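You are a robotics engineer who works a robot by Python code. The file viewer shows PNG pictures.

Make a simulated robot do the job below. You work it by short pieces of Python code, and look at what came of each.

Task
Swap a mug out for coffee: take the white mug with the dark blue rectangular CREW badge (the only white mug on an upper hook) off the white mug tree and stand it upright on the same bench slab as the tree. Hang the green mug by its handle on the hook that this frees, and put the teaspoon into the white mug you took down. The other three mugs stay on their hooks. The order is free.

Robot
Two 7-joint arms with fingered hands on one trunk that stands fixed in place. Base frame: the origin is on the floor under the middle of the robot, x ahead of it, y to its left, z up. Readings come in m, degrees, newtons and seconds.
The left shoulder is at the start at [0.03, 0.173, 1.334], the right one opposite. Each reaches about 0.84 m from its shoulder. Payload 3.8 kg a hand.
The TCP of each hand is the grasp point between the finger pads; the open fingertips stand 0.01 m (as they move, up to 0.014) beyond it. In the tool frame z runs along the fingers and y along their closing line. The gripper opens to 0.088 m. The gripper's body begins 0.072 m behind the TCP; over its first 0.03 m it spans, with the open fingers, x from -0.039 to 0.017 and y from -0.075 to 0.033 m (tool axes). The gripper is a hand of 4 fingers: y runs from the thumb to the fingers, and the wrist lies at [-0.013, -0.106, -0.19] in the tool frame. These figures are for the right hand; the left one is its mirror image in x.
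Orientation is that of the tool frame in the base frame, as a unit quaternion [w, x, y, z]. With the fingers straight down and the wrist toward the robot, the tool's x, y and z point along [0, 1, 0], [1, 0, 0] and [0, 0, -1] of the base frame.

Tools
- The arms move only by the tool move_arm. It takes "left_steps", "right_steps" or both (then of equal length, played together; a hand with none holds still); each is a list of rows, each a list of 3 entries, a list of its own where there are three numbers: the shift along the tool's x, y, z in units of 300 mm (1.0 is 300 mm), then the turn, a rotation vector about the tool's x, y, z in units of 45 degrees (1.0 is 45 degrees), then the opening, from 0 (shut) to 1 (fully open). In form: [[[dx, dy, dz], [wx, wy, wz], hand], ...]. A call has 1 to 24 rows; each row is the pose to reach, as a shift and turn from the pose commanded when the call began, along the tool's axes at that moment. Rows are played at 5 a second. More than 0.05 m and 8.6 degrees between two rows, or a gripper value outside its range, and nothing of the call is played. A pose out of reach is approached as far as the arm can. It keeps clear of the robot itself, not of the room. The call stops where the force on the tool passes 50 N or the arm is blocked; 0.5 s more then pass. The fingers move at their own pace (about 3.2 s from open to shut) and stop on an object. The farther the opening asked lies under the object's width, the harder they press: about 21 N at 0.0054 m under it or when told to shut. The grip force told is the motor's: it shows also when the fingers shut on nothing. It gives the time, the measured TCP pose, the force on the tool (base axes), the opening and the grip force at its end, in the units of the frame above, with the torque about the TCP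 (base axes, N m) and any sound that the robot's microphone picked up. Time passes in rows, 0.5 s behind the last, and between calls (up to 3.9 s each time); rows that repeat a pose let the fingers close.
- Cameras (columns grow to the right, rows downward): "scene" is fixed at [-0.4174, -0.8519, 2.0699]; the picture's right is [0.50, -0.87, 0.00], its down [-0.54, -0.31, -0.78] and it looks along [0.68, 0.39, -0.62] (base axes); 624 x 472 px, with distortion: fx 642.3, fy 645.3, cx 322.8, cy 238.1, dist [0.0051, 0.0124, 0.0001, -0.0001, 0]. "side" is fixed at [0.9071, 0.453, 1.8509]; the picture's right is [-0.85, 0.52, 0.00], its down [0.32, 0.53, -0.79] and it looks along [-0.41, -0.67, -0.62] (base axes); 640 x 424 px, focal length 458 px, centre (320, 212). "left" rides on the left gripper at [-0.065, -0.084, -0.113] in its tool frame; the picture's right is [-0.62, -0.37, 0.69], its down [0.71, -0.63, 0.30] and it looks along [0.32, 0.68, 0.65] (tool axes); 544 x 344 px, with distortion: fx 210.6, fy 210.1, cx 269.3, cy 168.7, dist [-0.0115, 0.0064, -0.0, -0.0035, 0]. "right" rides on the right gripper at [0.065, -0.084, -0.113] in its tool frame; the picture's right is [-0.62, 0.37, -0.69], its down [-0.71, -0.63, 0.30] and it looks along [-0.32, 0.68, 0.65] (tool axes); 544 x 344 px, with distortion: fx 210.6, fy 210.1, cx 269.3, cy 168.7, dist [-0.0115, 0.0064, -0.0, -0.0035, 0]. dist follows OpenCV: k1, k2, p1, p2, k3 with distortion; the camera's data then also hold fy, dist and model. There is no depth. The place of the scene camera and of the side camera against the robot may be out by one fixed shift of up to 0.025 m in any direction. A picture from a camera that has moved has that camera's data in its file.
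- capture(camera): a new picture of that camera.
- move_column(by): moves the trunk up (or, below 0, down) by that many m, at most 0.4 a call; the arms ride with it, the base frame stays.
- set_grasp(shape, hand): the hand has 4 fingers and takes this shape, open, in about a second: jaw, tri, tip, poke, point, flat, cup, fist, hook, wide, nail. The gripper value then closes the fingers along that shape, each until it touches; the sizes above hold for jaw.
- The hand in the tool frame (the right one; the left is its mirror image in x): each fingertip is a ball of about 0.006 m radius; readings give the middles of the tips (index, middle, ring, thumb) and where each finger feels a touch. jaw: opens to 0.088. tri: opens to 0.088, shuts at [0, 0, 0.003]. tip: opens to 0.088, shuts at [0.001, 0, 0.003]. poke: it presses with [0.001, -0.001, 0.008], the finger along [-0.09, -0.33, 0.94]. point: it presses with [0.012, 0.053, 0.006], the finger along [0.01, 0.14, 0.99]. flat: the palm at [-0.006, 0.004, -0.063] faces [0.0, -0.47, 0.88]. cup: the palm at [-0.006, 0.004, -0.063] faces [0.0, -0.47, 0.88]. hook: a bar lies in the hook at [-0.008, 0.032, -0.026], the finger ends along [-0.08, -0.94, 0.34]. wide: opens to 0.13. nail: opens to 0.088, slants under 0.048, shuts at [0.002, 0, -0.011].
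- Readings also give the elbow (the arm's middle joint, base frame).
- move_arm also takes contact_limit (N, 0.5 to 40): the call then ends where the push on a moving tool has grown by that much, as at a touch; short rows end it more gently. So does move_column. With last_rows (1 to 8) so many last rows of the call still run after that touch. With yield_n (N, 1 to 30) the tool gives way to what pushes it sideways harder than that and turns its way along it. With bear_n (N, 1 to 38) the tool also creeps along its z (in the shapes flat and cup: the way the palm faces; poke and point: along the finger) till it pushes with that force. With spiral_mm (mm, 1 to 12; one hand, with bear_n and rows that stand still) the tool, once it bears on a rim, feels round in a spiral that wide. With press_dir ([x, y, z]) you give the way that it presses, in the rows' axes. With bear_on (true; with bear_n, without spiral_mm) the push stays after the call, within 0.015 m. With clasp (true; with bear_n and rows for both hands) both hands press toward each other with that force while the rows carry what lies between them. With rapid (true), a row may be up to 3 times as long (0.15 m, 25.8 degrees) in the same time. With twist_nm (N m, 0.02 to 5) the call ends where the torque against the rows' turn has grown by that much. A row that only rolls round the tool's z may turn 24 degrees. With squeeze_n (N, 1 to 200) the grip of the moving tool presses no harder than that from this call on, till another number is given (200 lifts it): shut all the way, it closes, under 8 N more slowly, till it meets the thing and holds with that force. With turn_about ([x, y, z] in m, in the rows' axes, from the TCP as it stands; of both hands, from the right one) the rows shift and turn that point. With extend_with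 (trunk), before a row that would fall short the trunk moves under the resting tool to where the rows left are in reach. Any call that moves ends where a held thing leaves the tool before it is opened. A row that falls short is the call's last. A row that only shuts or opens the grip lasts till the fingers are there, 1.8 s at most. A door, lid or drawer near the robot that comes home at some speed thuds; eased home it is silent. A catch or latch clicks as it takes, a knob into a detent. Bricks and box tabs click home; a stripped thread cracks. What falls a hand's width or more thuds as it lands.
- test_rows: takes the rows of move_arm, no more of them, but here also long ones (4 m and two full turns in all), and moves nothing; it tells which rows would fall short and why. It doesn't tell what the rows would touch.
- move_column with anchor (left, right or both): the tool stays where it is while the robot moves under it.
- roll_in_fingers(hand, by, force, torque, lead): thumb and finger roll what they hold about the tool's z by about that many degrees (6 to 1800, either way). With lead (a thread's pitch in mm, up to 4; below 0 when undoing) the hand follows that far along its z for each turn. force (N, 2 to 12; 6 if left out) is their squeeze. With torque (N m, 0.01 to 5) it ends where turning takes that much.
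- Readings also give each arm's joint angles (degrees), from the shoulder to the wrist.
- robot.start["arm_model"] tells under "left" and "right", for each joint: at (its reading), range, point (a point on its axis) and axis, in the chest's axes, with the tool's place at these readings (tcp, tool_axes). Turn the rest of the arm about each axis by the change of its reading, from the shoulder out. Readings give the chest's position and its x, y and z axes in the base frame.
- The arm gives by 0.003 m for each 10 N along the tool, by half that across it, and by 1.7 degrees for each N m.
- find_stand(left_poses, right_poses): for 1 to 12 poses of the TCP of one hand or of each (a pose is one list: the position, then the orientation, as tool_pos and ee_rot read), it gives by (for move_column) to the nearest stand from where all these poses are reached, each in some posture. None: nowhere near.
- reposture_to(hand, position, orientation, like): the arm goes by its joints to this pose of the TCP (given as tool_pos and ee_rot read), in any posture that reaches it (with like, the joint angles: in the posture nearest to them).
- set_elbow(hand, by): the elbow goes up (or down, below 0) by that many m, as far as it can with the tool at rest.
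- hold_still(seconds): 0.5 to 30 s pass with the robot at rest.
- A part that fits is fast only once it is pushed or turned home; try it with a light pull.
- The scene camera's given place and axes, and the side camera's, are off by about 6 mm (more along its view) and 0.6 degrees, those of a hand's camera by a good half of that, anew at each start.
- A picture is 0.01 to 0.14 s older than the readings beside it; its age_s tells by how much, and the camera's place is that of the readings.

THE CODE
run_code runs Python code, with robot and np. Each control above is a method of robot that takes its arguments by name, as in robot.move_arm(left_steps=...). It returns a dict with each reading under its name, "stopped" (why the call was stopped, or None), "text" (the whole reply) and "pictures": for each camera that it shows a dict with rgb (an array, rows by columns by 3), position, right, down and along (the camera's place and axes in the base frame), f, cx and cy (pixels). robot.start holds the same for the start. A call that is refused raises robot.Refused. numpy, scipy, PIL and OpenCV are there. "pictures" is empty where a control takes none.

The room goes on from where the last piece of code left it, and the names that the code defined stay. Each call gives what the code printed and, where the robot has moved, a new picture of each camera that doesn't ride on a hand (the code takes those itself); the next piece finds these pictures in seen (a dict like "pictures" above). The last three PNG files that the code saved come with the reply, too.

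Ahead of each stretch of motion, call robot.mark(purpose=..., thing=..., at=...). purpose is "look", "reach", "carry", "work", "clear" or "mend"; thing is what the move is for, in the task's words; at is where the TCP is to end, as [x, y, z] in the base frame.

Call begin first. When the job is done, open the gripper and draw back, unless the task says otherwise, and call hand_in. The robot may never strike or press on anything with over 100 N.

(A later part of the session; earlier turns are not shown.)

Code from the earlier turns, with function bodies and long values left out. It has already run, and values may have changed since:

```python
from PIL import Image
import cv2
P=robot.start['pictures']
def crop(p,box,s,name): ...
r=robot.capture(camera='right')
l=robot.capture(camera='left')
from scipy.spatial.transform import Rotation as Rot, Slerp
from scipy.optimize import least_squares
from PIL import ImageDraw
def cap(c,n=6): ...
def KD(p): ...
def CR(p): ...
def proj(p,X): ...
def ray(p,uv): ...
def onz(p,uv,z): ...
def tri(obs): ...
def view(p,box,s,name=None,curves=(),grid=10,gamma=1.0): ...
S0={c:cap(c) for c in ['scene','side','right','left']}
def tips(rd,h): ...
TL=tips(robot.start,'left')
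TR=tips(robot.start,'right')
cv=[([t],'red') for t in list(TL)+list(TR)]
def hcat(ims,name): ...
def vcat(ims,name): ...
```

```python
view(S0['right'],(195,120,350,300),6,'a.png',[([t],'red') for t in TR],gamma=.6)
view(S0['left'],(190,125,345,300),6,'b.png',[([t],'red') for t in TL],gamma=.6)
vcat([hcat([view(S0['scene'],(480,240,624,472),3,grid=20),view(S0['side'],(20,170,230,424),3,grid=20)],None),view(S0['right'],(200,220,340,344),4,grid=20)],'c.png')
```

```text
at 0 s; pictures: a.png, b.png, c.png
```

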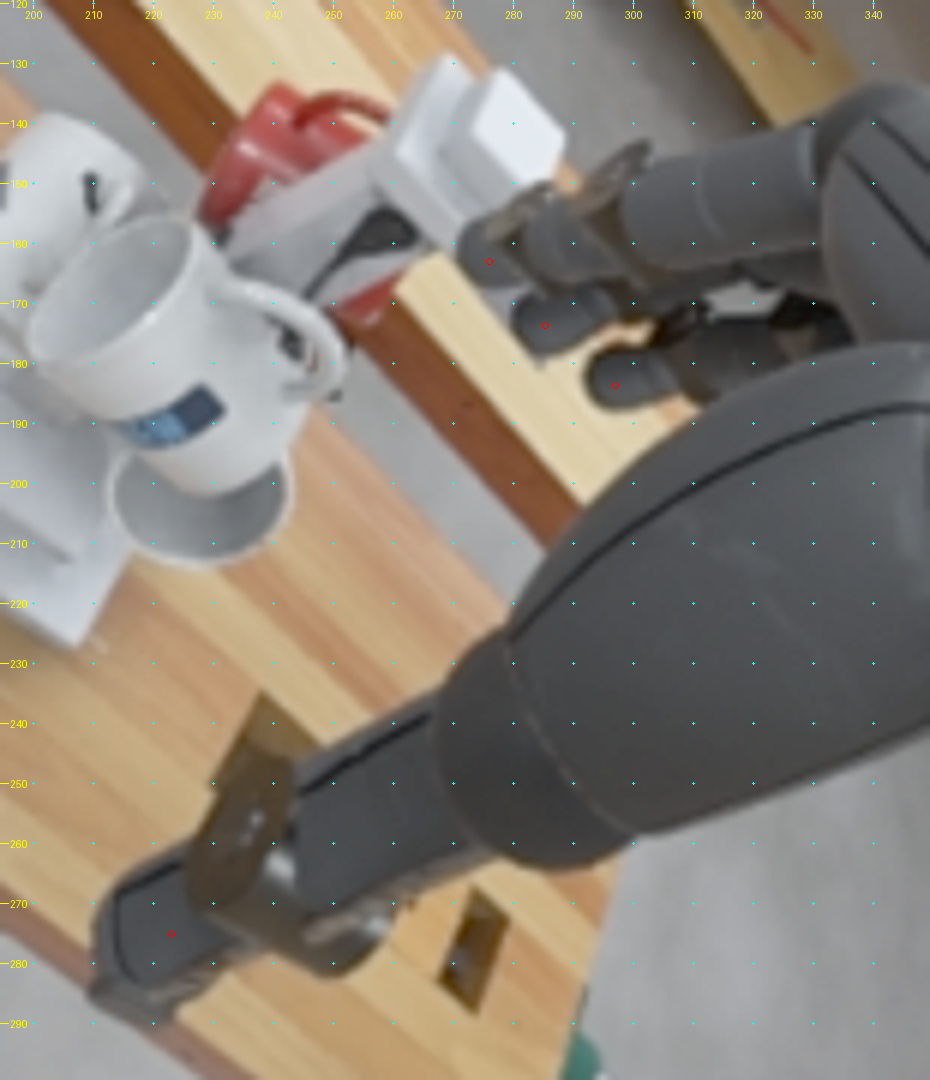

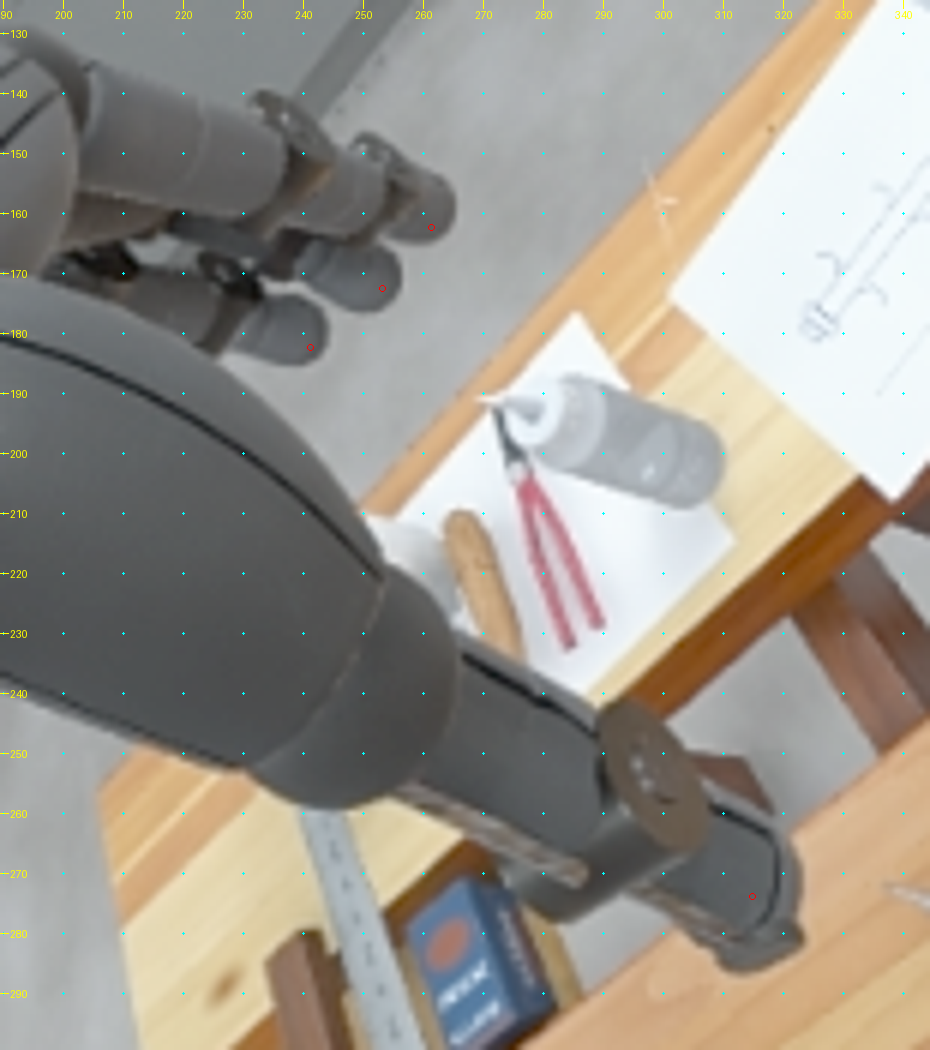

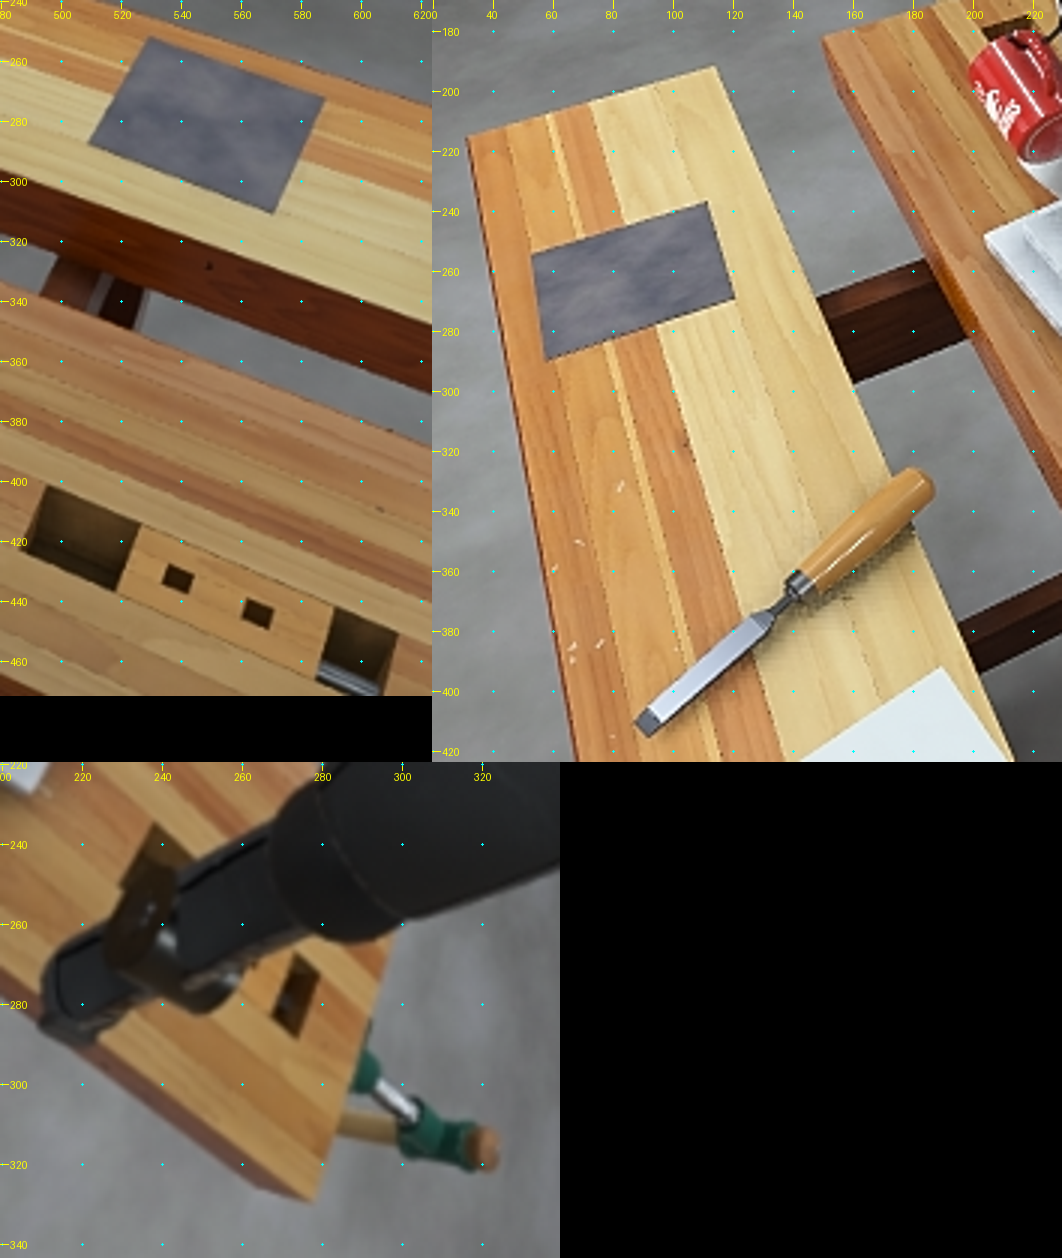

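```python
OBS={
'A':{'scene':(354.3,366.3),'side':(292.3,255.8),'right':(152.7,190.3)},
'B':{'scene':(437.2,394.3),'right':(207,227.3)},
'C':{'scene':(457.5,333.5),'side':(203.3,248.3)},
'D':{'side':(235.8,286),'right':(191,145.3)},
'A2':{'scene':(371.3,355.7),'side':(278.3,250.5),'right':(171,187)},
'cNL':{'scene':(410.3,230.3),'side':(244.5,147),'right':(273.2,141.5)},
'cNR':{'scene':(428.8,235),'side':(236.7,140.4)},
'cFR':{'scene':(433.3,224.8),'side':(224.3,144.7),'right':(288.7,142.5)},
'cFL':{'scene':(415.7,220.5),'side':(231.7,151.5),'right':(278,130.7)},
'p1':{'scene':(341,240),'side':(189.2,391.8),'right':(178.3,68.8),'left':(395.3,137)},
'p2':{'right':(204.7,47),'left':(343.7,113.7)},
'p3':{'scene':(252.5,220),'left':(338.3,208.2)},
'p4':{'scene':(270.7,195),'left':(300.5,174.2)},
'spot':{'scene':(339.2,253),'right':(172.7,77.2),'left':(405.7,142.7)},
'knob':{'scene':(279.8,314.2),'side':(319.3,312.7),'right':(94.5,114)},
'sp_end':{'scene':(250.5,281),'side':(321.5,377.8),'right':(73.5,59.5),'left':(443,239.3)},
'sp_tip':{'scene':(290.3,256.5),'side':(261.7,389.8),'right':(129.3,57.7),'left':(408,187.3)},
'grim':{'scene':(311.2,321.7),'side':(308.8,264.2),'right':(125.5,145.3)},
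'g1':{'scene':(529,251.7),'side':(57.7,289.5)},
'g2':{'scene':(588,272.3),'side':(52.7,254.3)},
'g3':{'scene':(570.7,310.7),'side':(111.5,236.5)},
'g4':{'scene':(509,287.3),'side':(120.5,269)},
'hole':{'scene':(495.3,401.2),'right':(238,234.7)},
'chis':{'scene':(390,208.5),'side':(89,412.5),'right':(219,66.7),'left':(365.3,93)},
}
KN=[('scene',TR[0],(347.2,219)),('scene',TR[1],(355,222.2)),('scene',TR[2],(362.7,223)),('scene',TR[3],(320.5,254)),
('scene',TL[3],(205.3,103)),('scene',TL[2],(225,81.7)),('scene',TL[1],(230,84.5)),('scene',TL[0],(234.5,85.7)),
('side',TL[2],(312.3,224.5)),('side',TL[1],(306.7,221.3)),('side',TL[3],(358.5,197)),('side',TR[0],(318.5,83)),('side',TR[1],(314.9,82)),('side',TR[3],(351,74)),
('right',TR[0],(275.8,161.8)),('right',TR[1],(285.3,173)),('right',TR[2],(297.2,182.5)),
('left',TL[0],(259.8,159.3)),('left',TL[1],(250.8,171)),('left',TL[2],(238.7,180))]
CN=['scene','side','right','left']
def corr(p,x):
    # x: shift(3) and turn(3) in camera axes
    q=dict(p);R=CR(p);q['position']=np.array(p['position'])+R.T@x[:3]
    R2=Rot.from_rotvec(x[3:]).as_matrix().T@R
    q['right'],q['down'],q['along']=R2; return q
keys=list(OBS)
X0=np.array([tri([(S0[c],uv) for c,uv in OBS[k].items()])[0] for k in keys])
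flat=['p1','p2','p4','g1','g2','g3','g4','hole']
def res(x):
    cams={c:corr(S0[c],x[6*i:6*i+6]) for i,c in enumerate(CN)};X=x[24:].reshape(-1,3);r=[]
    for k,Xk in zip(keys,X):
        for c,uv in OBS[k].items(): r+=list((proj(cams[c],Xk)[0]-uv)/(.4 if k not in('chis','sp_tip','grim','knob') else .9))
    for c,Xk,uv in KN: r+=list((proj(cams[c],Xk)[0]-uv)/.7)
    for i,c in enumerate(CN):
        r+=list(x[6*i:6*i+3]/(.014 if i<2 else .0025))+list(x[6*i+3:6*i+6]/np.radians(.5 if i<2 else .3))
    for grp in (flat,['A','B','C','D'],['cNL','cNR','cFR','cFL']):
        z=np.array([X[keys.index(k),2] for k in grp]); r+=list((z-z.mean())/.0008)
    return np.array(r)
sol=least_squares(res,np.r_[np.zeros(24),X0.ravel()],x_scale=.01,loss='soft_l1')
CX={c:sol.x[6*i:6*i+6] for i,c in enumerate(CN)}
C0={c:corr(S0[c],CX[c]) for c in CN}
for c in CN: print(c,C0[c]['position']-S0[c]['position'],np.degrees(CX[c][3:]))
PT={}
for k in keys:
    X,e=tri([(C0[c],uv) for c,uv in OBS[k].items()]);PT[k]=sol.x[24:].reshape(-1,3)[keys.index(k)];print(k,PT[k],e)
for c,Xk,uv in KN: print(c,np.round(proj(C0[c],Xk)[0]-uv,1),end=';')
```

```text
scene [ 0.0156  0.0001 -0.017 ] [-0.7046 -0.0397  0.2183]
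side [-0.0048 -0.0041 -0.0084] [-0.0611 -0.1837 -0.4329]
right [-0.0006 -0.0008  0.0004] [-0.0942 -0.1916 -0.2178]
left [-0.0001  0.0008 -0.0029] [-0.1681  0.0611 -0.2321]
A [ 0.4604 -0.4358  0.899 ] [array([-0. ,  0.1]), array([0.2, 0.1]), array([ 0.3, -0.1])]
B [ 0.4827 -0.6285  0.8983] [array([-0.3,  0.3]), array([ 0.3, -0.1])]
C [ 0.6745 -0.6044  0.8983] [array([ 0.2, -0.1]), array([0.2, 0.1])]
D [ 0.6516 -0.4124  0.8987] [array([-0.4, -0.2]), array([-0.4, -0. ])]
A2 [ 0.4934 -0.4616  0.9173] [array([-0.1,  0.3]), array([-0. , -0.1]), array([ 0.1, -0.2])]
cNL [ 0.5464 -0.5045  1.2622] [array([-0. ,  0.2]), array([-0.3, -0.3]), array([-0.4, -0.1])]
cNR [ 0.5508 -0.542   1.2624] [array([ 0., -0.]), array([0., 0.])]
cFR [ 0.5862 -0.5369  1.2624] [array([-0. , -0.3]), array([0.1, 0.2]), array([0.1, 0.3])]
cFL [ 0.5822 -0.5004  1.2619] [array([-0.1, -0.1]), array([-0.2, -0.2]), array([-0.3,  0.1])]
p1 [ 0.8623 -0.1816  0.8829] [array([-0.3,  0. ]), array([0.2, 0.2]), array([0. , 0.2]), array([-0.1, -0.4])]
p2 [ 1.074  -0.1456  0.883 ] [array([ 0., -0.]), array([0., 0.])]
p3 [0.814  0.0925 0.8832] [array([-0.1,  0. ]), array([ 0., -0.])]
p4 [0.997  0.1471 0.8829] [array([ 6.1, -4.1]), array([1.3, 5.5])]
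spot [ 0.8404 -0.1889  0.853 ] [array([-0.1,  0. ]), array([-0. ,  0.1]), array([-0. , -0.1])]
knob [ 0.5057 -0.2054  0.9103] [array([0.2, 0.3]), array([ 0.1, -0. ]), array([ 0. , -0.3])]
sp_end [ 0.5893 -0.0587  0.8845] [array([0.4, 0.5]), array([-0.3, -0.4]), array([-0.5, -0.5]), array([-0.4,  0.3])]
sp_tip [ 0.7229 -0.0978  0.8907] [array([-0.2, -0.5]), array([-0.6,  0.5]), array([-0.5, -0.1]), array([ 1. , -0.2])]
grim [ 0.4711 -0.3157  0.973 ] [array([-0.1,  0.3]), array([0.4, 0.1]), array([ 0.8, -0.2])]
g1 [ 1.0766 -0.6665  0.8833] [array([0., 0.]), array([-0.,  0.])]
g2 [ 1.071  -0.8284  0.8832] [array([0.1, 0. ]), array([0., 0.])]
g3 [ 0.9019 -0.8221  0.8832] [array([0., 0.]), array([0., 0.])]
g4 [ 0.9092 -0.6608  0.8829] [array([0., 0.]), array([-0.,  0.])]
hole [ 0.5409 -0.7436  0.8828] [array([-0. ,  0.1]), array([ 0., -0.])]
chis [ 1.0637 -0.2429  0.8869] [array([-0.1,  0.3]), array([0.6, 0.2]), array([ 0.4, -0. ]), array([-0.2, -0. ])]
scene [0.4 0.5];scene [ 0.2 -0.2];scene [-0.1  0. ];scene [ 0.3 -0.8];scene [-0.1  0.2];scene [-0.2  0.1];scene [0.1 0.2];scene [-0. -0.];side [-0.5 -0. ];side [ 0.3 -0.1];side [0.6 0.3];side [0.1 0.4];side [ 0.5 -0.3];side [0.1 0.1];right [0.4 0.1];right [ 0.1 -0.4];right [-0.2  0.1];left [-0.5  0.7];left [ 0.3 -0.8];left [0.3 0.1];
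at 0 s; pictures: none, as the robot has not moved
```

```python
ZT=0.883
TC=(PT['A']+PT['B']+PT['C']+PT['D'])/4; TC[2]=0
ex=(PT['C']+PT['D']-PT['A']-PT['B']);ey=(PT['A']+PT['D']-PT['C']-PT['B'])
yaw=(np.arctan2(ex[1],ex[0])+np.arctan2(-ey[0],ey[1]))/2;print(TC,np.degrees(yaw),np.mean([PT[k] for k in ['cNL','cNR','cFR','cFL']],0))
U=-np.array([np.cos(yaw),np.sin(yaw),0]);V=np.array([-np.sin(yaw),np.cos(yaw),0]);Z=np.array([0,0,1.])
def T2W(u,v,z): return TC+u*U+v*V+z*Z
def W2T(X): d=np.array(X)-TC; return np.array([d@U,d@V,d@Z]).T
def onplane(p,uv,X0,n):
    d=ray(p,uv); return p['position']+d*((X0-p['position'])@n)/(d@n)
hcat([view(C0['side'],(240,155,290,215),14,grid=5),view(C0['side'],(200,155,245,215),14,grid=5,gamma=.6)],'a.png')
view(C0['scene'],(370,245,455,335),13,'b.png',grid=5)
view(C0['right'],(192,145,272,210),14,'c.png',grid=5)
for uv in [(262,163),(260,168.5),(255,171.3),(251,172.5),(248,172)]: print(uv,W2T(onplane(C0['side'],uv,TC,V)))
for uv in [(230,170),(230.5,176),(228,180),(224,183),(217,185.3),(212,182)]: print('red',uv,W2T(onplane(C0['side'],uv,TC,V)))
for uv in [(429.5,303),(434,305),(441,306.5),(444,305.8),(447,303.7)]: print('lowR',uv,W2T(onplane(C0['scene'],uv,TC,U)))
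X,e=tri([(C0['side'],(262,163)),(C0['scene'],(408,281)),(C0['right'],(243,176.5))]);print(W2T(X),e)
X,e=tri([(C0['scene'],(381.7,284.2)),(C0['right'],(209.5,149.3)),(C0['side'],(255.3,217.3))]);print(W2T(X),e)
```

```text
[ 0.5673 -0.5203  0.    ] 6.886446470843612 [ 0.5664 -0.5209  1.2622]
(262, 163) [ 0.0756 -0.      1.1831]
(260, 168.5) [0.068  0.     1.1685]
(255, 171.3) [0.052  0.     1.1659]
(251, 172.5) [ 0.0396 -0.      1.167 ]
(248, 172) [ 0.0309 -0.      1.1721]
red (230, 170) [-0.0198 -0.      1.1985]
red (230.5, 176) [-0.0207  0.      1.1804]
red (228, 180) [-0.0293  0.      1.1714]
red (224, 183) [-0.0415 -0.      1.1671]
red (217, 185.3) [-0.0615 -0.      1.1684]
red (212, 182) [-0.0733  0.      1.1836]
lowR (429.5, 303) [-0.     -0.0362  1.0652]
lowR (434, 305) [ 0.     -0.0464  1.0631]
lowR (441, 306.5) [-0.     -0.0618  1.0645]
lowR (444, 305.8) [-0.     -0.0678  1.069 ]
lowR (447, 303.7) [ 0.     -0.0734  1.0775]
[0.0742 0.0015 1.1823] [array([-0.1,  0.7]), array([-1.1, -0.8]), array([0.9, 1.3])]
[-0.0005  0.0739  1.0799] [array([0. , 0.1]), array([ 0.2, -0.1]), array([0.1, 0.1])]
at 0 s; pictures: a.png, b.png, c.png
```

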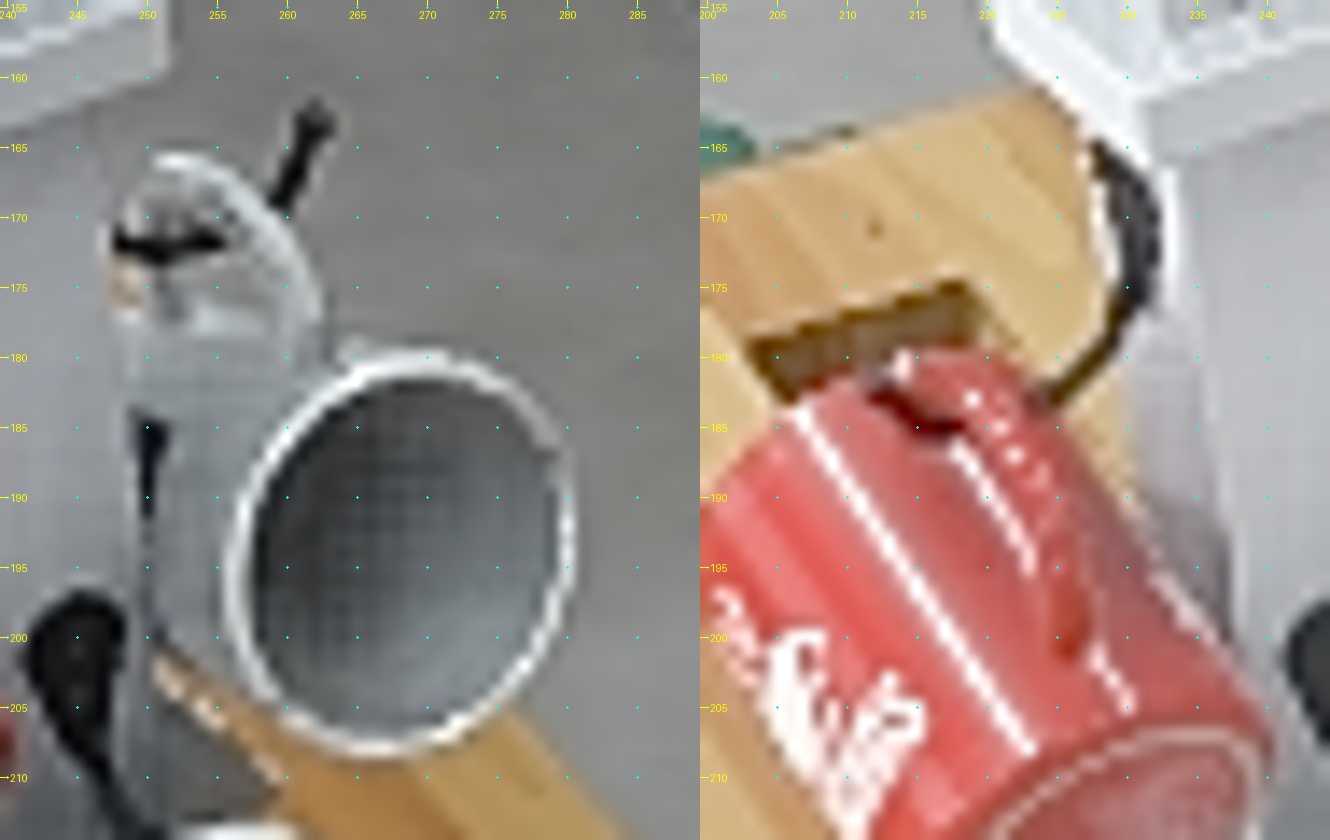

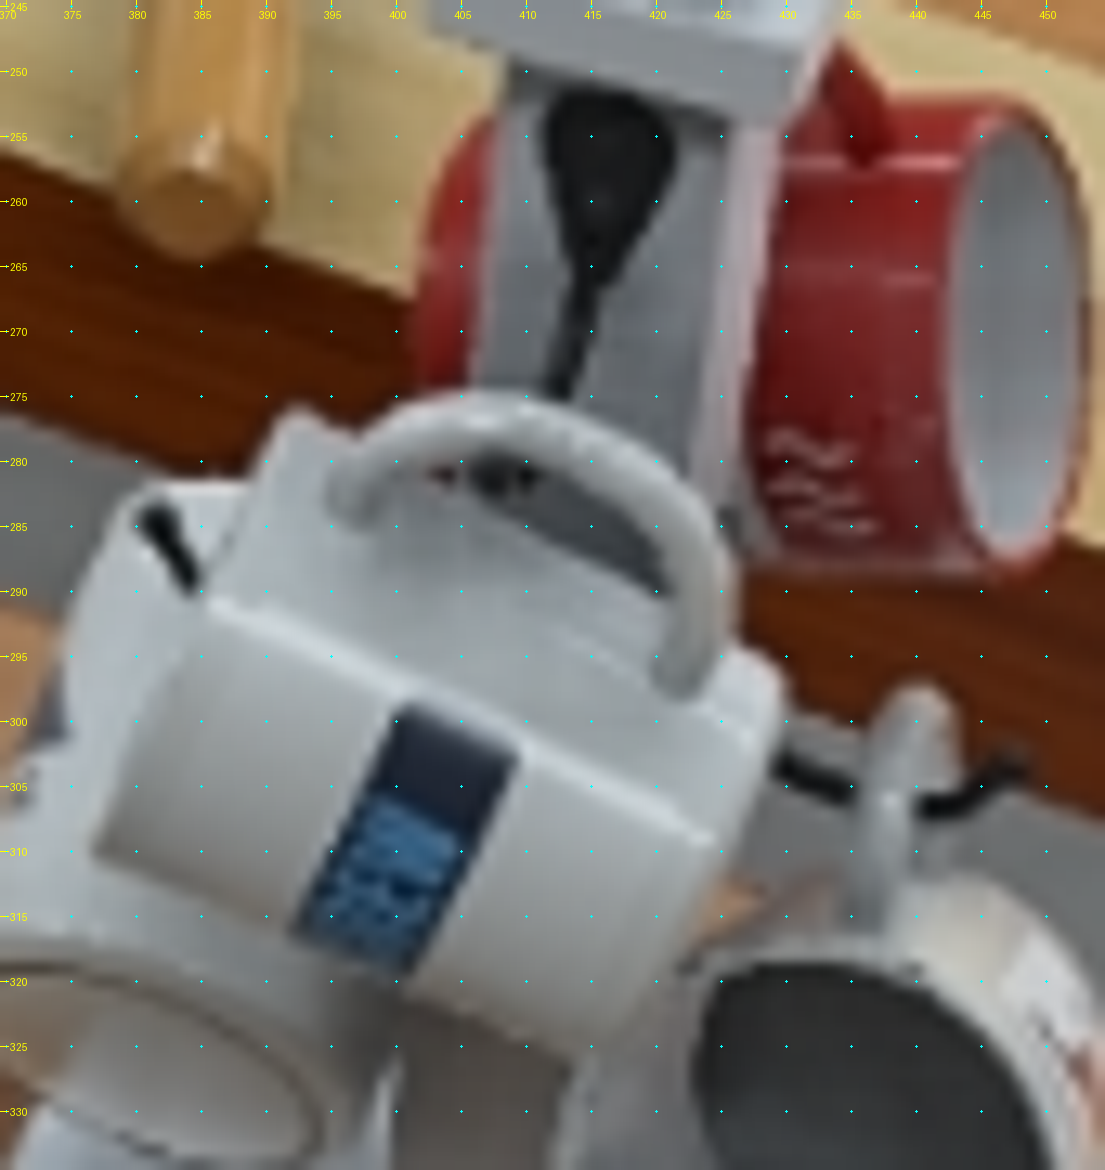

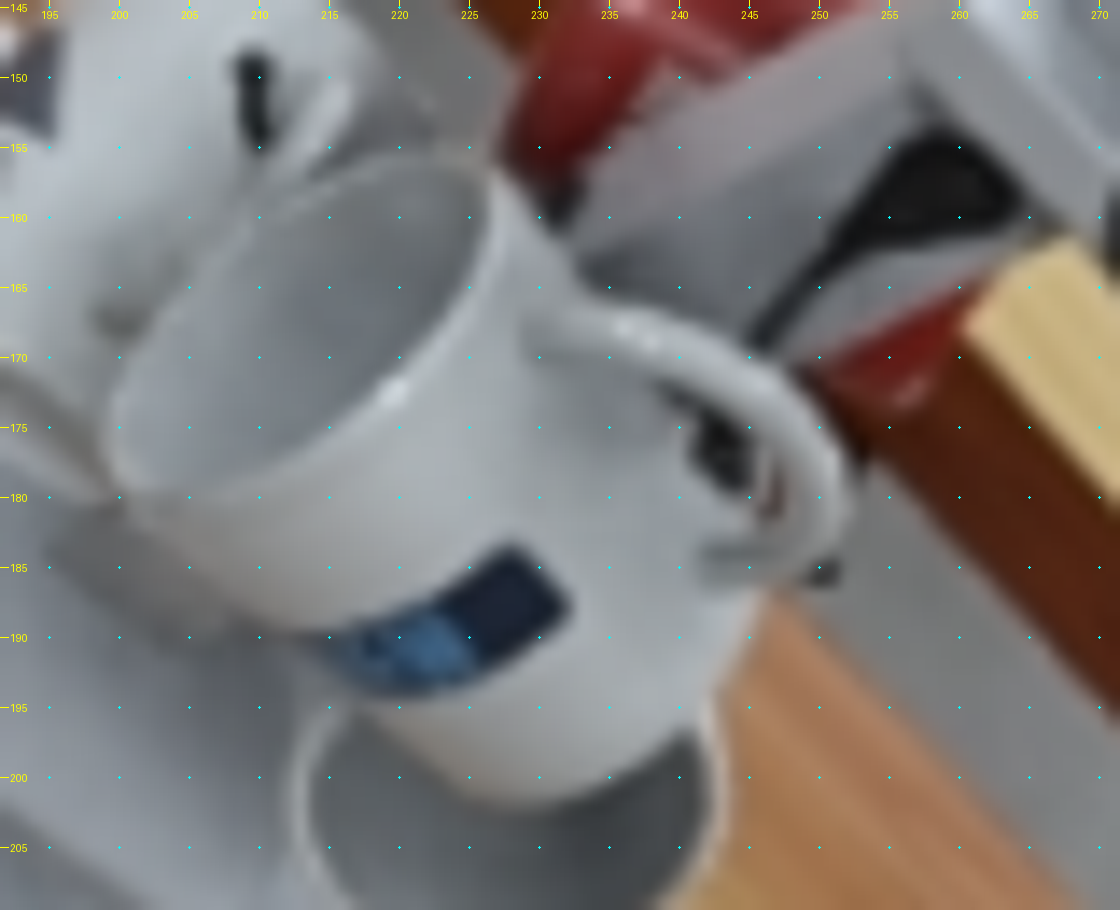

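```python
HOOK=np.array([(0.0205,1.195),(0.022,1.180),(0.030,1.1715),(0.040,1.167),(0.052,1.1657),(0.062,1.167),(0.068,1.171),(0.0742,1.182)])
HOOKW=np.array([T2W(u,0,z) for u,z in HOOK])
th=np.linspace(0,2*np.pi,73)
def mkT(R,p): T=np.eye(4);T[:3,:3]=R;T[:3,3]=p;return T
def ap(T,X): return np.array(X)@T[:3,:3].T+T[:3,3]
def circ(r,z): return np.c_[r*np.cos(th),r*np.sin(th),z+0*th]
def handle(g,n=41):
    R,H,zc,a,b,e=g;t=np.linspace(-np.pi/2,np.pi/2,n)
    return np.c_[R-.002+(a+.002)*np.abs(np.cos(t))**e,0*t,zc+b*np.sign(t)*np.abs(np.sin(t))**e]
def pdist(pts,poly):
    pts=np.array(pts,float);a=poly[:-1];d=poly[1:]-a
    t=np.clip(((pts[:,None]-a)*d).sum(-1)/((d*d).sum(-1)+1e-12),0,1)
    return np.linalg.norm(pts[:,None]-a-t[...,None]*d,axis=-1).min(1)
from scipy.spatial import ConvexHull
def sdh(pts,uv):
    h=ConvexHull(uv,qhull_options='QJ');return (np.array(pts,float)@h.equations[:,:2].T+h.equations[:,2]).max(1)
def mugres(T,g,obs):
    r=[]
    for p,kind,pts in obs:
        if kind=='rim': r+=list(sdh(pts,proj(p,ap(T,circ(g[0],g[1]-.001)[:-1]))))
        if kind=='sil': r+=list(sdh(pts,proj(p,ap(T,np.r_[circ(g[0],g[1]-.001)[:-1],circ(g[0],0.005)[:-1],circ(g[0]-.004,0.0)[:-1]]))))
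        if kind=='han': r+=list(pdist(pts,proj(p,ap(T,handle(g)))))
    return np.array(r)
def mugcurves(T,g): return [(ap(T,circ(g[0],g[1])),'red'),(ap(T,circ(g[0],0)),'orange'),(ap(T,handle(g)),'magenta')]
WOBS=[(C0['side'],'rim',[(255.5,196.5),(257,189),(261.5,182.5),(269,179.3),(276,181.7),(279.7,187),(280.6,193),(278.5,201),(273.5,206.5),(266.5,208.7),(260,206.5),(256.5,202)]),
(C0['right'],'rim',[(199,176),(202,168.5),(209,160.5),(216,156.5),(222,155.3),(226.5,157),(227.3,162),(224.5,168.5),(219.5,174),(212,179),(205,181),(200.5,180)]),
(C0['right'],'sil',[(224,200.5),(229.5,202),(236,200),(241.5,195.5),(245,189),(205,184.5),(217,195),(229.5,160),(232.5,164)]),
(C0['scene'],'sil',[(392,275.7),(376.5,310),(390,315.7),(405,322),(415,326),(423.5,312),(429.7,298),(426,294.5),(415,287.3),(389,281.5),(381,297.5),(420,289.8)]),
(C0['side'],'sil',[(254,202.5),(250.5,196),(250.5,190)]),
(C0['scene'],'han',[(397,283),(399.5,279.5),(403,277.5),(408,277),(413,278),(418,280.5),(422,284.5),(423.7,289),(423,294),(422,296.5)]),
(C0['right'],'han',[(231,168),(236,168),(241,169.5),(246,172.5),(249.5,176.5),(250.7,181),(249,184.5),(245,185.3),(242.5,184.5)]),
(C0['side'],'han',[(260.7,179.5),(260.7,175),(258.7,171),(255.5,167.5),(252,166.5),(250,168),(250.3,172),(252,176.5)])]
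R0=np.c_[Z,np.cross(V,Z),V]
def f(x): return np.r_[mugres(mkT(Rot.from_rotvec(x[:3]).as_matrix()@R0,x[3:6]),x[6:],WOBS),(x[-1]-1)*2]
s=least_squares(f,np.r_[0,0,0,T2W(.06,-.045,1.11),.037,.09,.045,.025,.028,1],x_scale=[.1]*3+[.01]*8+[.2],loss='soft_l1')
TW=mkT(Rot.from_rotvec(s.x[:3]).as_matrix()@R0,s.x[3:6]);GW=s.x[6:]
print(TW,GW,np.std(s.fun));print('centre',W2T(ap(TW,[0,0,GW[1]/2])),'axes in tree',np.c_[U,V,Z].T@TW[:3,:3]);print(W2T(ap(TW,handle(GW,11))))
cv=mugcurves(TW,GW)+[(HOOKW,'lime')]
hcat([view(C0['side'],(240,155,290,215),9,None,cv,0),view(C0['scene'],(370,255,440,335),7,None,cv,0),view(C0['right'],(192,145,272,210),7,None,cv,0)],'a.png')
hcat([view(C0['side'],(283,248,330,302),14,None,grid=5,gamma=.7),view(C0['scene'],(290,303,335,365),13,None,grid=5,gamma=.7)],'b.png')
view(C0['right'],(95,122,152,175),15,'c.png',grid=5,gamma=.7)
```

```text
[[ 0.0783  0.9864 -0.1446  0.5153]
 [-0.2822  0.1611  0.9457 -0.5594]
 [ 0.9562 -0.0332  0.2909  1.0914]
 [ 0.      0.      0.      1.    ]] [0.0387 0.0876 0.0447 0.0335 0.0289 0.8154] 1.352094091715855
centre [0.0576 0.0093 1.1041] axes in tree [[-0.0439 -0.9986  0.0302]
 [-0.2895  0.0417  0.9563]
 [ 0.9562 -0.0332  0.2909]]
[[ 0.0552 -0.0282  1.131 ]
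 [ 0.0546 -0.031   1.1444]
 [ 0.0543 -0.0304  1.1544]
 [ 0.0542 -0.0271  1.1625]
 [ 0.0542 -0.021   1.1688]
 [ 0.0545 -0.0108  1.1734]
 [ 0.0549  0.0003  1.1753]
 [ 0.0553  0.0088  1.1735]
 [ 0.0558  0.0161  1.1685]
 [ 0.0563  0.0221  1.1606]
 [ 0.0569  0.0272  1.1479]]
at 0 s; pictures: a.png, b.png, c.png
```

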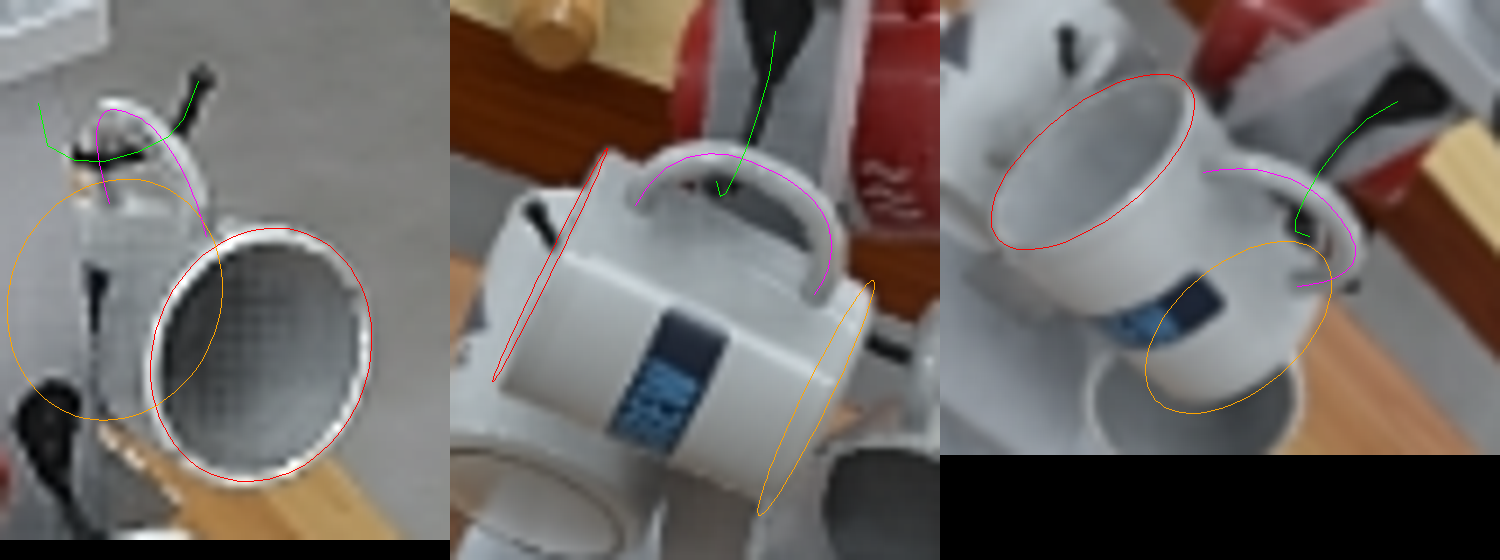

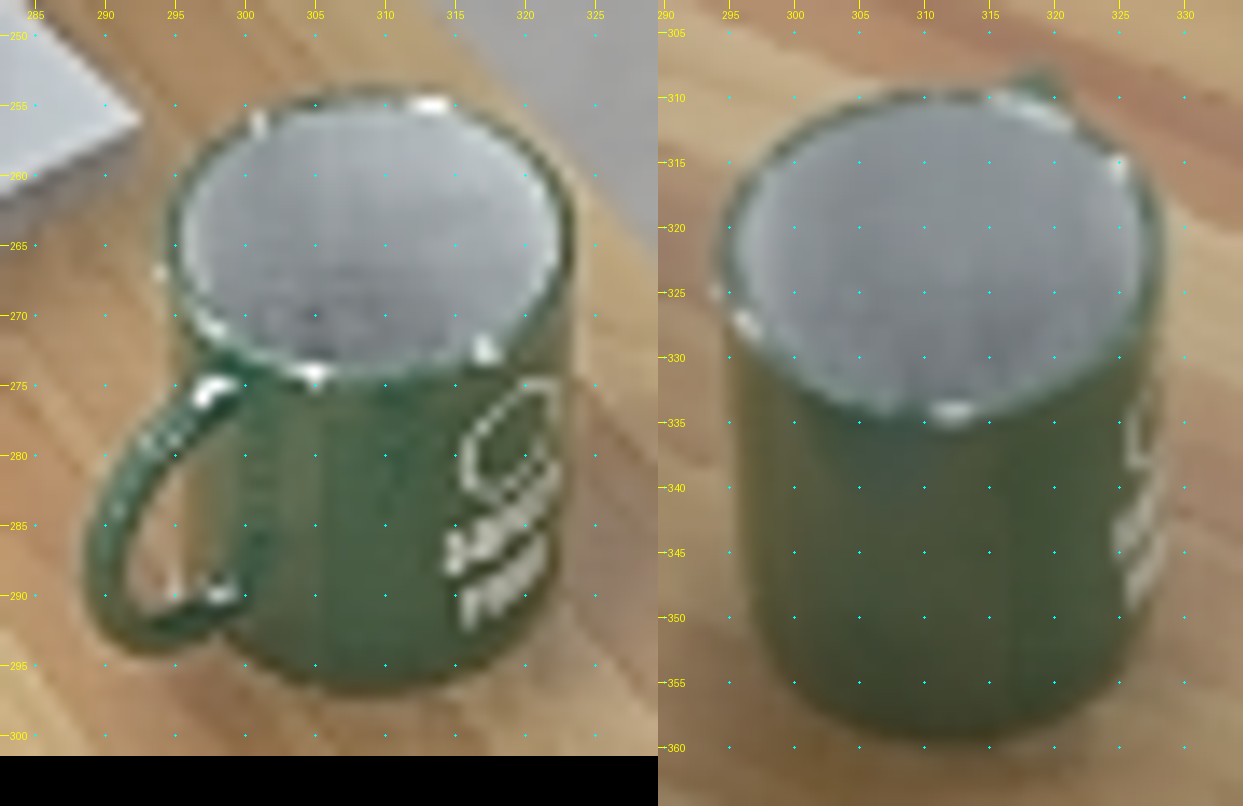

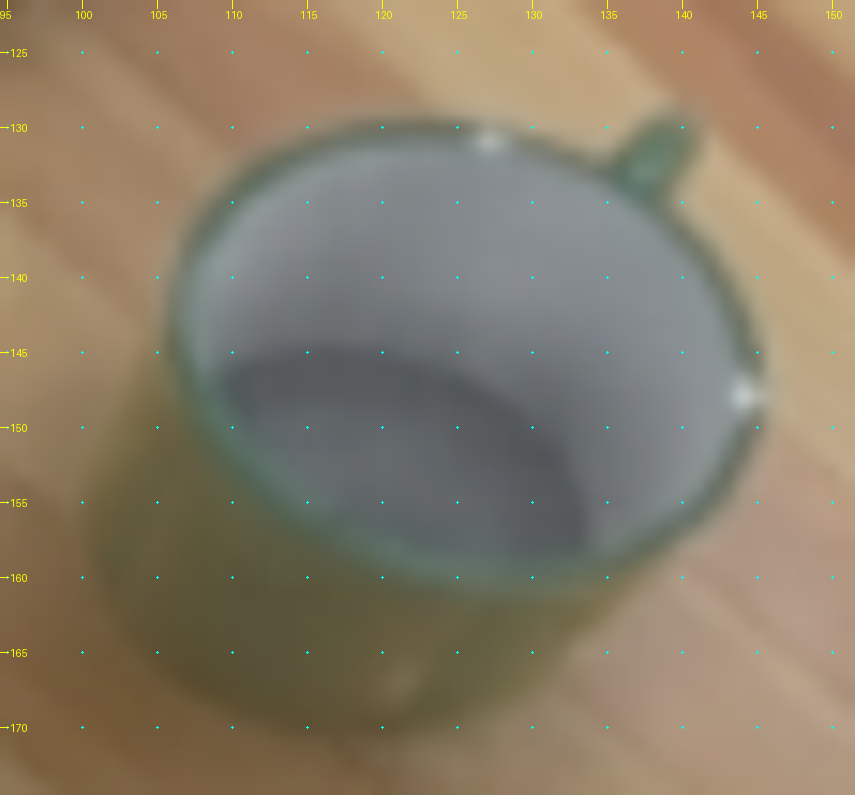

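```python
WOBS.pop(4)
s=least_squares(f,s.x,x_scale=[.1]*3+[.01]*8+[.2],loss='soft_l1')
TW=mkT(Rot.from_rotvec(s.x[:3]).as_matrix()@R0,s.x[3:6]);GW=s.x[6:]
print(TW,GW,np.std(s.fun));print('centre',W2T(ap(TW,[0,0,GW[1]/2])),'axes in tree',np.c_[U,V,Z].T@TW[:3,:3]);print(W2T(ap(TW,handle(GW,11))))
cv=mugcurves(TW,GW)+[(HOOKW,'lime')]
hcat([view(C0['side'],(240,155,290,215),9,None,cv,0),view(C0['scene'],(370,255,440,335),7,None,cv,0),view(C0['right'],(192,145,272,210),7,None,cv,0)],'a.png')
GOBS=[(C0['side'],'rim',[(294.1,264.5),(296.5,259),(302,255),(309,253.7),(316,255),(321.5,259),(323.6,264),(321.5,269.8),(310,275),(304,274.7)]),
(C0['side'],'sil',[(323.2,275),(322.5,286),(320.3,292.5),(315,296),(309,297.2),(302,295.6)]),
(C0['scene'],'rim',[(293.8,322.5),(296.5,315.5),(302,311),(311,309.1),(324.5,313.7),(328.5,321.5),(312,335.5),(301,333)]),
(C0['scene'],'sil',[(294.8,335),(296,348),(299.5,355),(305,358.5),(312,359.7),(320,358),(325.5,353.5),(328.3,345)]),
(C0['right'],'rim',[(105.5,143),(107.7,136),(113,131.3),(122,129.2),(131,130.8),(142,137.7),(145.5,148),(142.5,156),(136,160),(127,161),(117,158.5)]),
(C0['right'],'sil',[(103,149),(100.3,158),(103,164.5),(110,169),(119,170.7),(128,168.5),(134,163)]),
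(C0['side'],'han',[(299.5,274.7),(296.5,276.5),(293,279.5),(290.7,283.5),(289.8,288),(291,291.5),(293.5,292.7),(296.5,291.8),(299.5,290)]),
(C0['right'],'han',[(136.7,134),(138.2,132),(139.3,130.5)]),
(C0['scene'],'han',[(319,309.5)])]
def Rz(a): return Rot.from_euler('z',a,degrees=True).as_matrix()
def fg(x): return np.r_[mugres(mkT(Rz(x[0]),[x[1],x[2],ZT]),x[3:],GOBS),(x[-1]-.85)*4,(x[5]-x[4]/2)/.003]
s2=least_squares(fg,[10,.471,-.316,.037,.09,.045,.033,.029,.85],x_scale=[5]+[.01]*7+[.2],loss='soft_l1')
TG=mkT(Rz(s2.x[0]),[s2.x[1],s2.x[2],ZT]);GG=s2.x[3:];print(s2.x,np.std(s2.fun))
cv=mugcurves(TG,GG)
hcat([view(C0['side'],(283,248,330,302),9,None,cv,0),view(C0['scene'],(290,303,335,365),9,None,cv,0),view(C0['right'],(95,122,152,175),9,None,cv,0)],'b.png')
# bench edges and other things
for n,c,uv in [('near edge','scene',(240,352.5)),('near edge','scene',(345,401.5)),('far edge','scene',(291,260.5)),('far edge','scene',(354,284.5)),('near','side',(290,217)),('dowel','side',(362,378)),('tape','left',(385,275))]: print(n,onz(C0[c],uv,ZT))
```

```text
[[ 0.0619  0.9857 -0.1569  0.517 ]
 [-0.2934  0.1682  0.9411 -0.5591]
 [ 0.954  -0.0122  0.2996  1.0898]
 [ 0.      0.      0.      1.    ]] [0.039  0.0877 0.0455 0.0344 0.0291 0.8176] 0.5161891056657074
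centre [0.0565 0.0093 1.1029] axes in tree [[-0.0262 -0.9987  0.0429]
 [-0.2987  0.0488  0.9531]
 [ 0.954  -0.0122  0.2996]]
[[ 0.0544 -0.0279  1.13  ]
 [ 0.054  -0.0309  1.1436]
 [ 0.0539 -0.0305  1.1539]
 [ 0.054  -0.0273  1.1623]
 [ 0.0542 -0.0212  1.1687]
 [ 0.0546 -0.011   1.1734]
 [ 0.0552  0.      1.1754]
 [ 0.0556  0.0086  1.1735]
 [ 0.056   0.0161  1.1685]
 [ 0.0564  0.0223  1.1603]
 [ 0.0568  0.0276  1.1474]]
[13.7865  0.4723 -0.3161  0.0396  0.0912  0.0475  0.0303  0.0298  0.8535] 0.42970835796512163
near edge [ 0.3758 -0.175   0.883 ]
near edge [ 0.3761 -0.4574  0.883 ]
far edge [ 0.7155 -0.1049  0.883 ]
far edge [ 0.7164 -0.3013  0.883 ]
near [ 0.3705 -0.6208  0.883 ]
dowel [ 0.5079 -0.0095  0.883 ]
tape [0.5957 0.1024 0.883 ]
at 0 s; pictures: a.png, b.png
```

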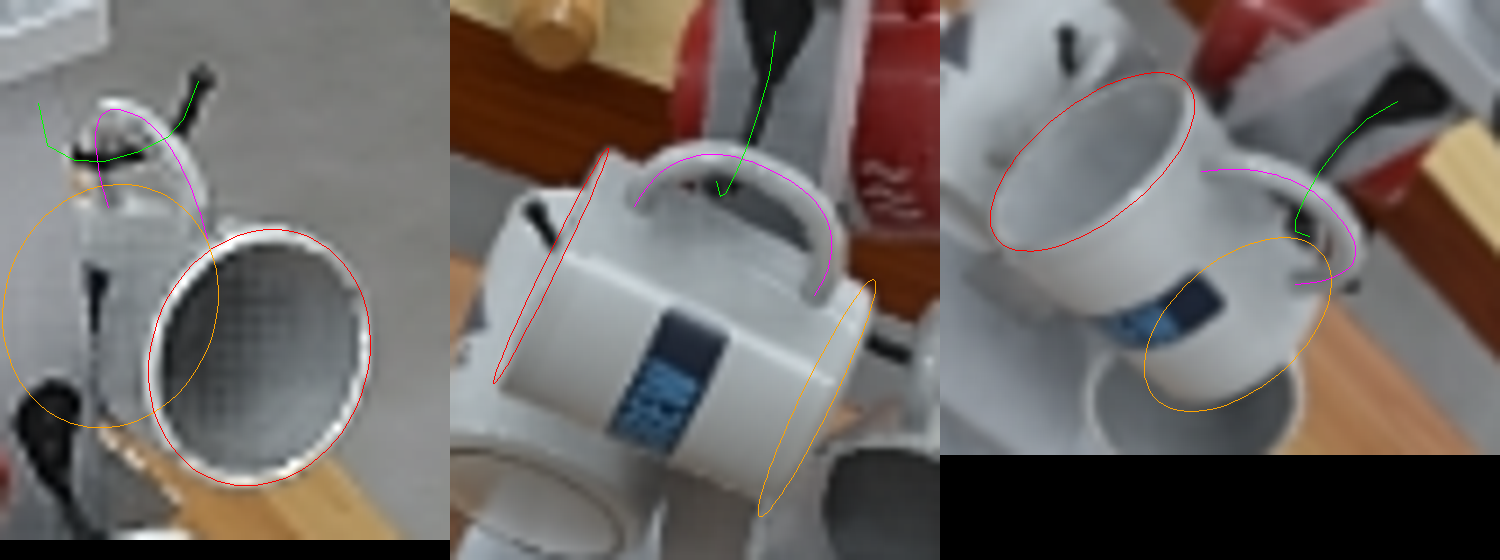

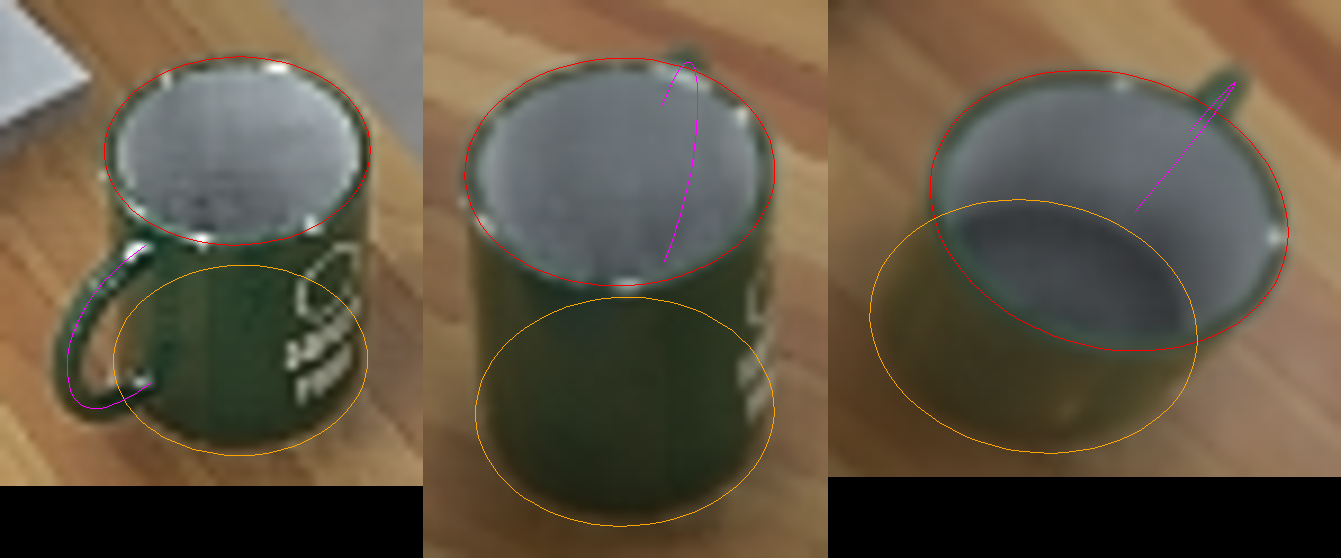

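```python
def poseT(rd,h):
    q=rd[h+'_ee_rot'];return mkT(Rot.from_quat([q[1],q[2],q[3],q[0]]).as_matrix(),rd[h+'_tool_pos'])
inv=np.linalg.inv
TR0=poseT(robot.start,'right');TL0=poseT(robot.start,'left')
for n,o in {'thumb tip':[('side',(351,74)),('right',(221,274)),('scene',(320.5,254))],'IP':[('side',(350,68.5)),('right',(241,264)),('scene',(321.5,243.5))],'tMCP':[('side',(348,59)),('right',(284,243)),('scene',(323.3,226))],
 'iDIP':[('side',(320,78)),('right',(284,159))],'iPIP':[('side',(323.5,69.5)),('right',(299,156))],'iMCP':[('side',(329,53)),('right',(341,149))]}.items():
    X,e=tri([(C0[c],uv) for c,uv in o]);print(n,ap(inv(TR0),X),e)
print('post',W2T(tri([(C0['scene'],(398.8,346.5)),(C0['right'],(194.5,184))])[0]), W2T(onz(C0['scene'],(398.8,346.5),.9173)))
print('cap',W2T(tri([(C0['scene'],(402.5,240.5)),(C0['right'],(260.7,145)),(C0['side'],(251.3,154))])[0]),W2T(tri([(C0['scene'],(402.3,246.7)),(C0['right'],(256.5,148.5)),(C0['side'],(251.5,159.7))])[0]))
# neighbours
MOBS=[(C0['side'],'rim',[(235.5,224.7),(231,229),(229.3,238),(231.5,248),(238.5,254.7),(243.5,250.5),(245.5,242),(243,230.5)]),
(C0['side'],'sil',[(255,252.3),(268,248.5),(273.3,238),(271,227),(265,222.5)]),
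(C0['scene'],'sil',[(365,321),(370,302),(378,283),(372,330.5),(388,335),(396,331)]),
(C0['right'],'sil',[(178.7,164),(202,138.5),(215,145),(186,173),(196,179)]),
(C0['side'],'han',[(245.7,225.5),(247,220),(251,216),(256,214.3),(261,216),(263.3,220),(263,223.5)]),(C0['right'],'han',[(215.5,151.5),(212.5,156)])]
ROBS=[(C0['scene'],'rim',[(411.7,336),(414,345),(422,353.5),(432,356.5),(443,353.5),(450,345),(451.7,336),(447,324),(437,317),(423,318),(414,327)]),
(C0['right'],'rim',[(212.3,201),(216,209),(227,214),(238,210.5),(243.3,202),(242,194)]),
(C0['scene'],'sil',[(441,311.3),(449,315.5),(454,323),(455,331)]),(C0['side'],'sil',[(215,223),(222,230),(228,235.5)]),
(C0['scene'],'han',[(436.5,315),(437,308),(438.5,301),(440.5,299)])]
def fitmug(obs,R0,p0,g):
    ff=lambda x: mugres(mkT(Rot.from_rotvec(x[:3]).as_matrix()@R0,x[3:6]),g,obs)
    s=least_squares(ff,np.r_[0,0,0,p0],x_scale=[.1]*3+[.01]*3,loss='soft_l1');print('rms',np.std(s.fun))
    return mkT(Rot.from_rotvec(s.x[:3]).as_matrix()@R0,s.x[3:6])
TM=fitmug(MOBS,np.c_[Z,np.cross(-U,Z),-U],T2W(.045,.058,1.0),GW)
TRm=fitmug(ROBS,np.c_[Z,np.cross(U,Z),U],T2W(-.045,-.058,1.0),GW)
for T in (TM,TRm): print(W2T(ap(T,[0,0,.044])),np.c_[U,V,Z].T@T[:3,:3])
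cv=mugcurves(TM,GW)+mugcurves(TRm,GW)
hcat([view(C0['side'],(200,190,290,270),6,None,cv,0),view(C0['scene'],(355,265,465,365),5,None,cv,0),view(C0['right'],(170,130,260,220),5,None,cv,0)],'a.png')
view(C0['scene'],(0,0,380,330),3,'b.png',grid=0,gamma=.7);view(C0['side'],(280,0,640,330),3,'c.png',grid=0,gamma=.7)
```

```text
thumb tip [-0.0006 -0.05    0.0013] [array([0.3, 0.2]), array([0.7, 0.3]), array([ 0.2, -0.2])]
IP [ 0.0009 -0.0446 -0.0148] [array([0.1, 0.1]), array([ 0.6, -0.2]), array([0., 0.])]
tMCP [ 0.0029 -0.0352 -0.0417] [array([-0.1, -0.3]), array([-1.4, -0.3]), array([0.1, 0.1])]
iDIP [ 0.0058  0.0454 -0.0099] [array([0.1, 0.2]), array([ 0.8, -0. ])]
iPIP [ 0.0071  0.0366 -0.0297] [array([0.1, 0.2]), array([ 0.7, -0. ])]
iMCP [ 0.0073  0.0221 -0.0663] [array([0.1, 0.3]), array([ 1.2, -0.1])]
post [0.0161 0.0175 0.9181] [0.015  0.0175 0.9173]
cap [0.0303 0.0292 1.2418] [0.0297 0.0278 1.2255]
rms 0.8964033247799348
rms 1.3292251224413836
[-0.0098  0.061   1.0029] [[ 0.2932  0.0258 -0.9557]
 [-0.0502 -0.9978 -0.0423]
 [ 0.9547 -0.0604  0.2913]]
[ 0.0041 -0.0598  0.9873] [[-0.5557  0.0758  0.8279]
 [ 0.1186  0.9929 -0.0113]
 [ 0.8229 -0.0919  0.5608]]
at 0 s; pictures: a.png, b.png, c.png
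```

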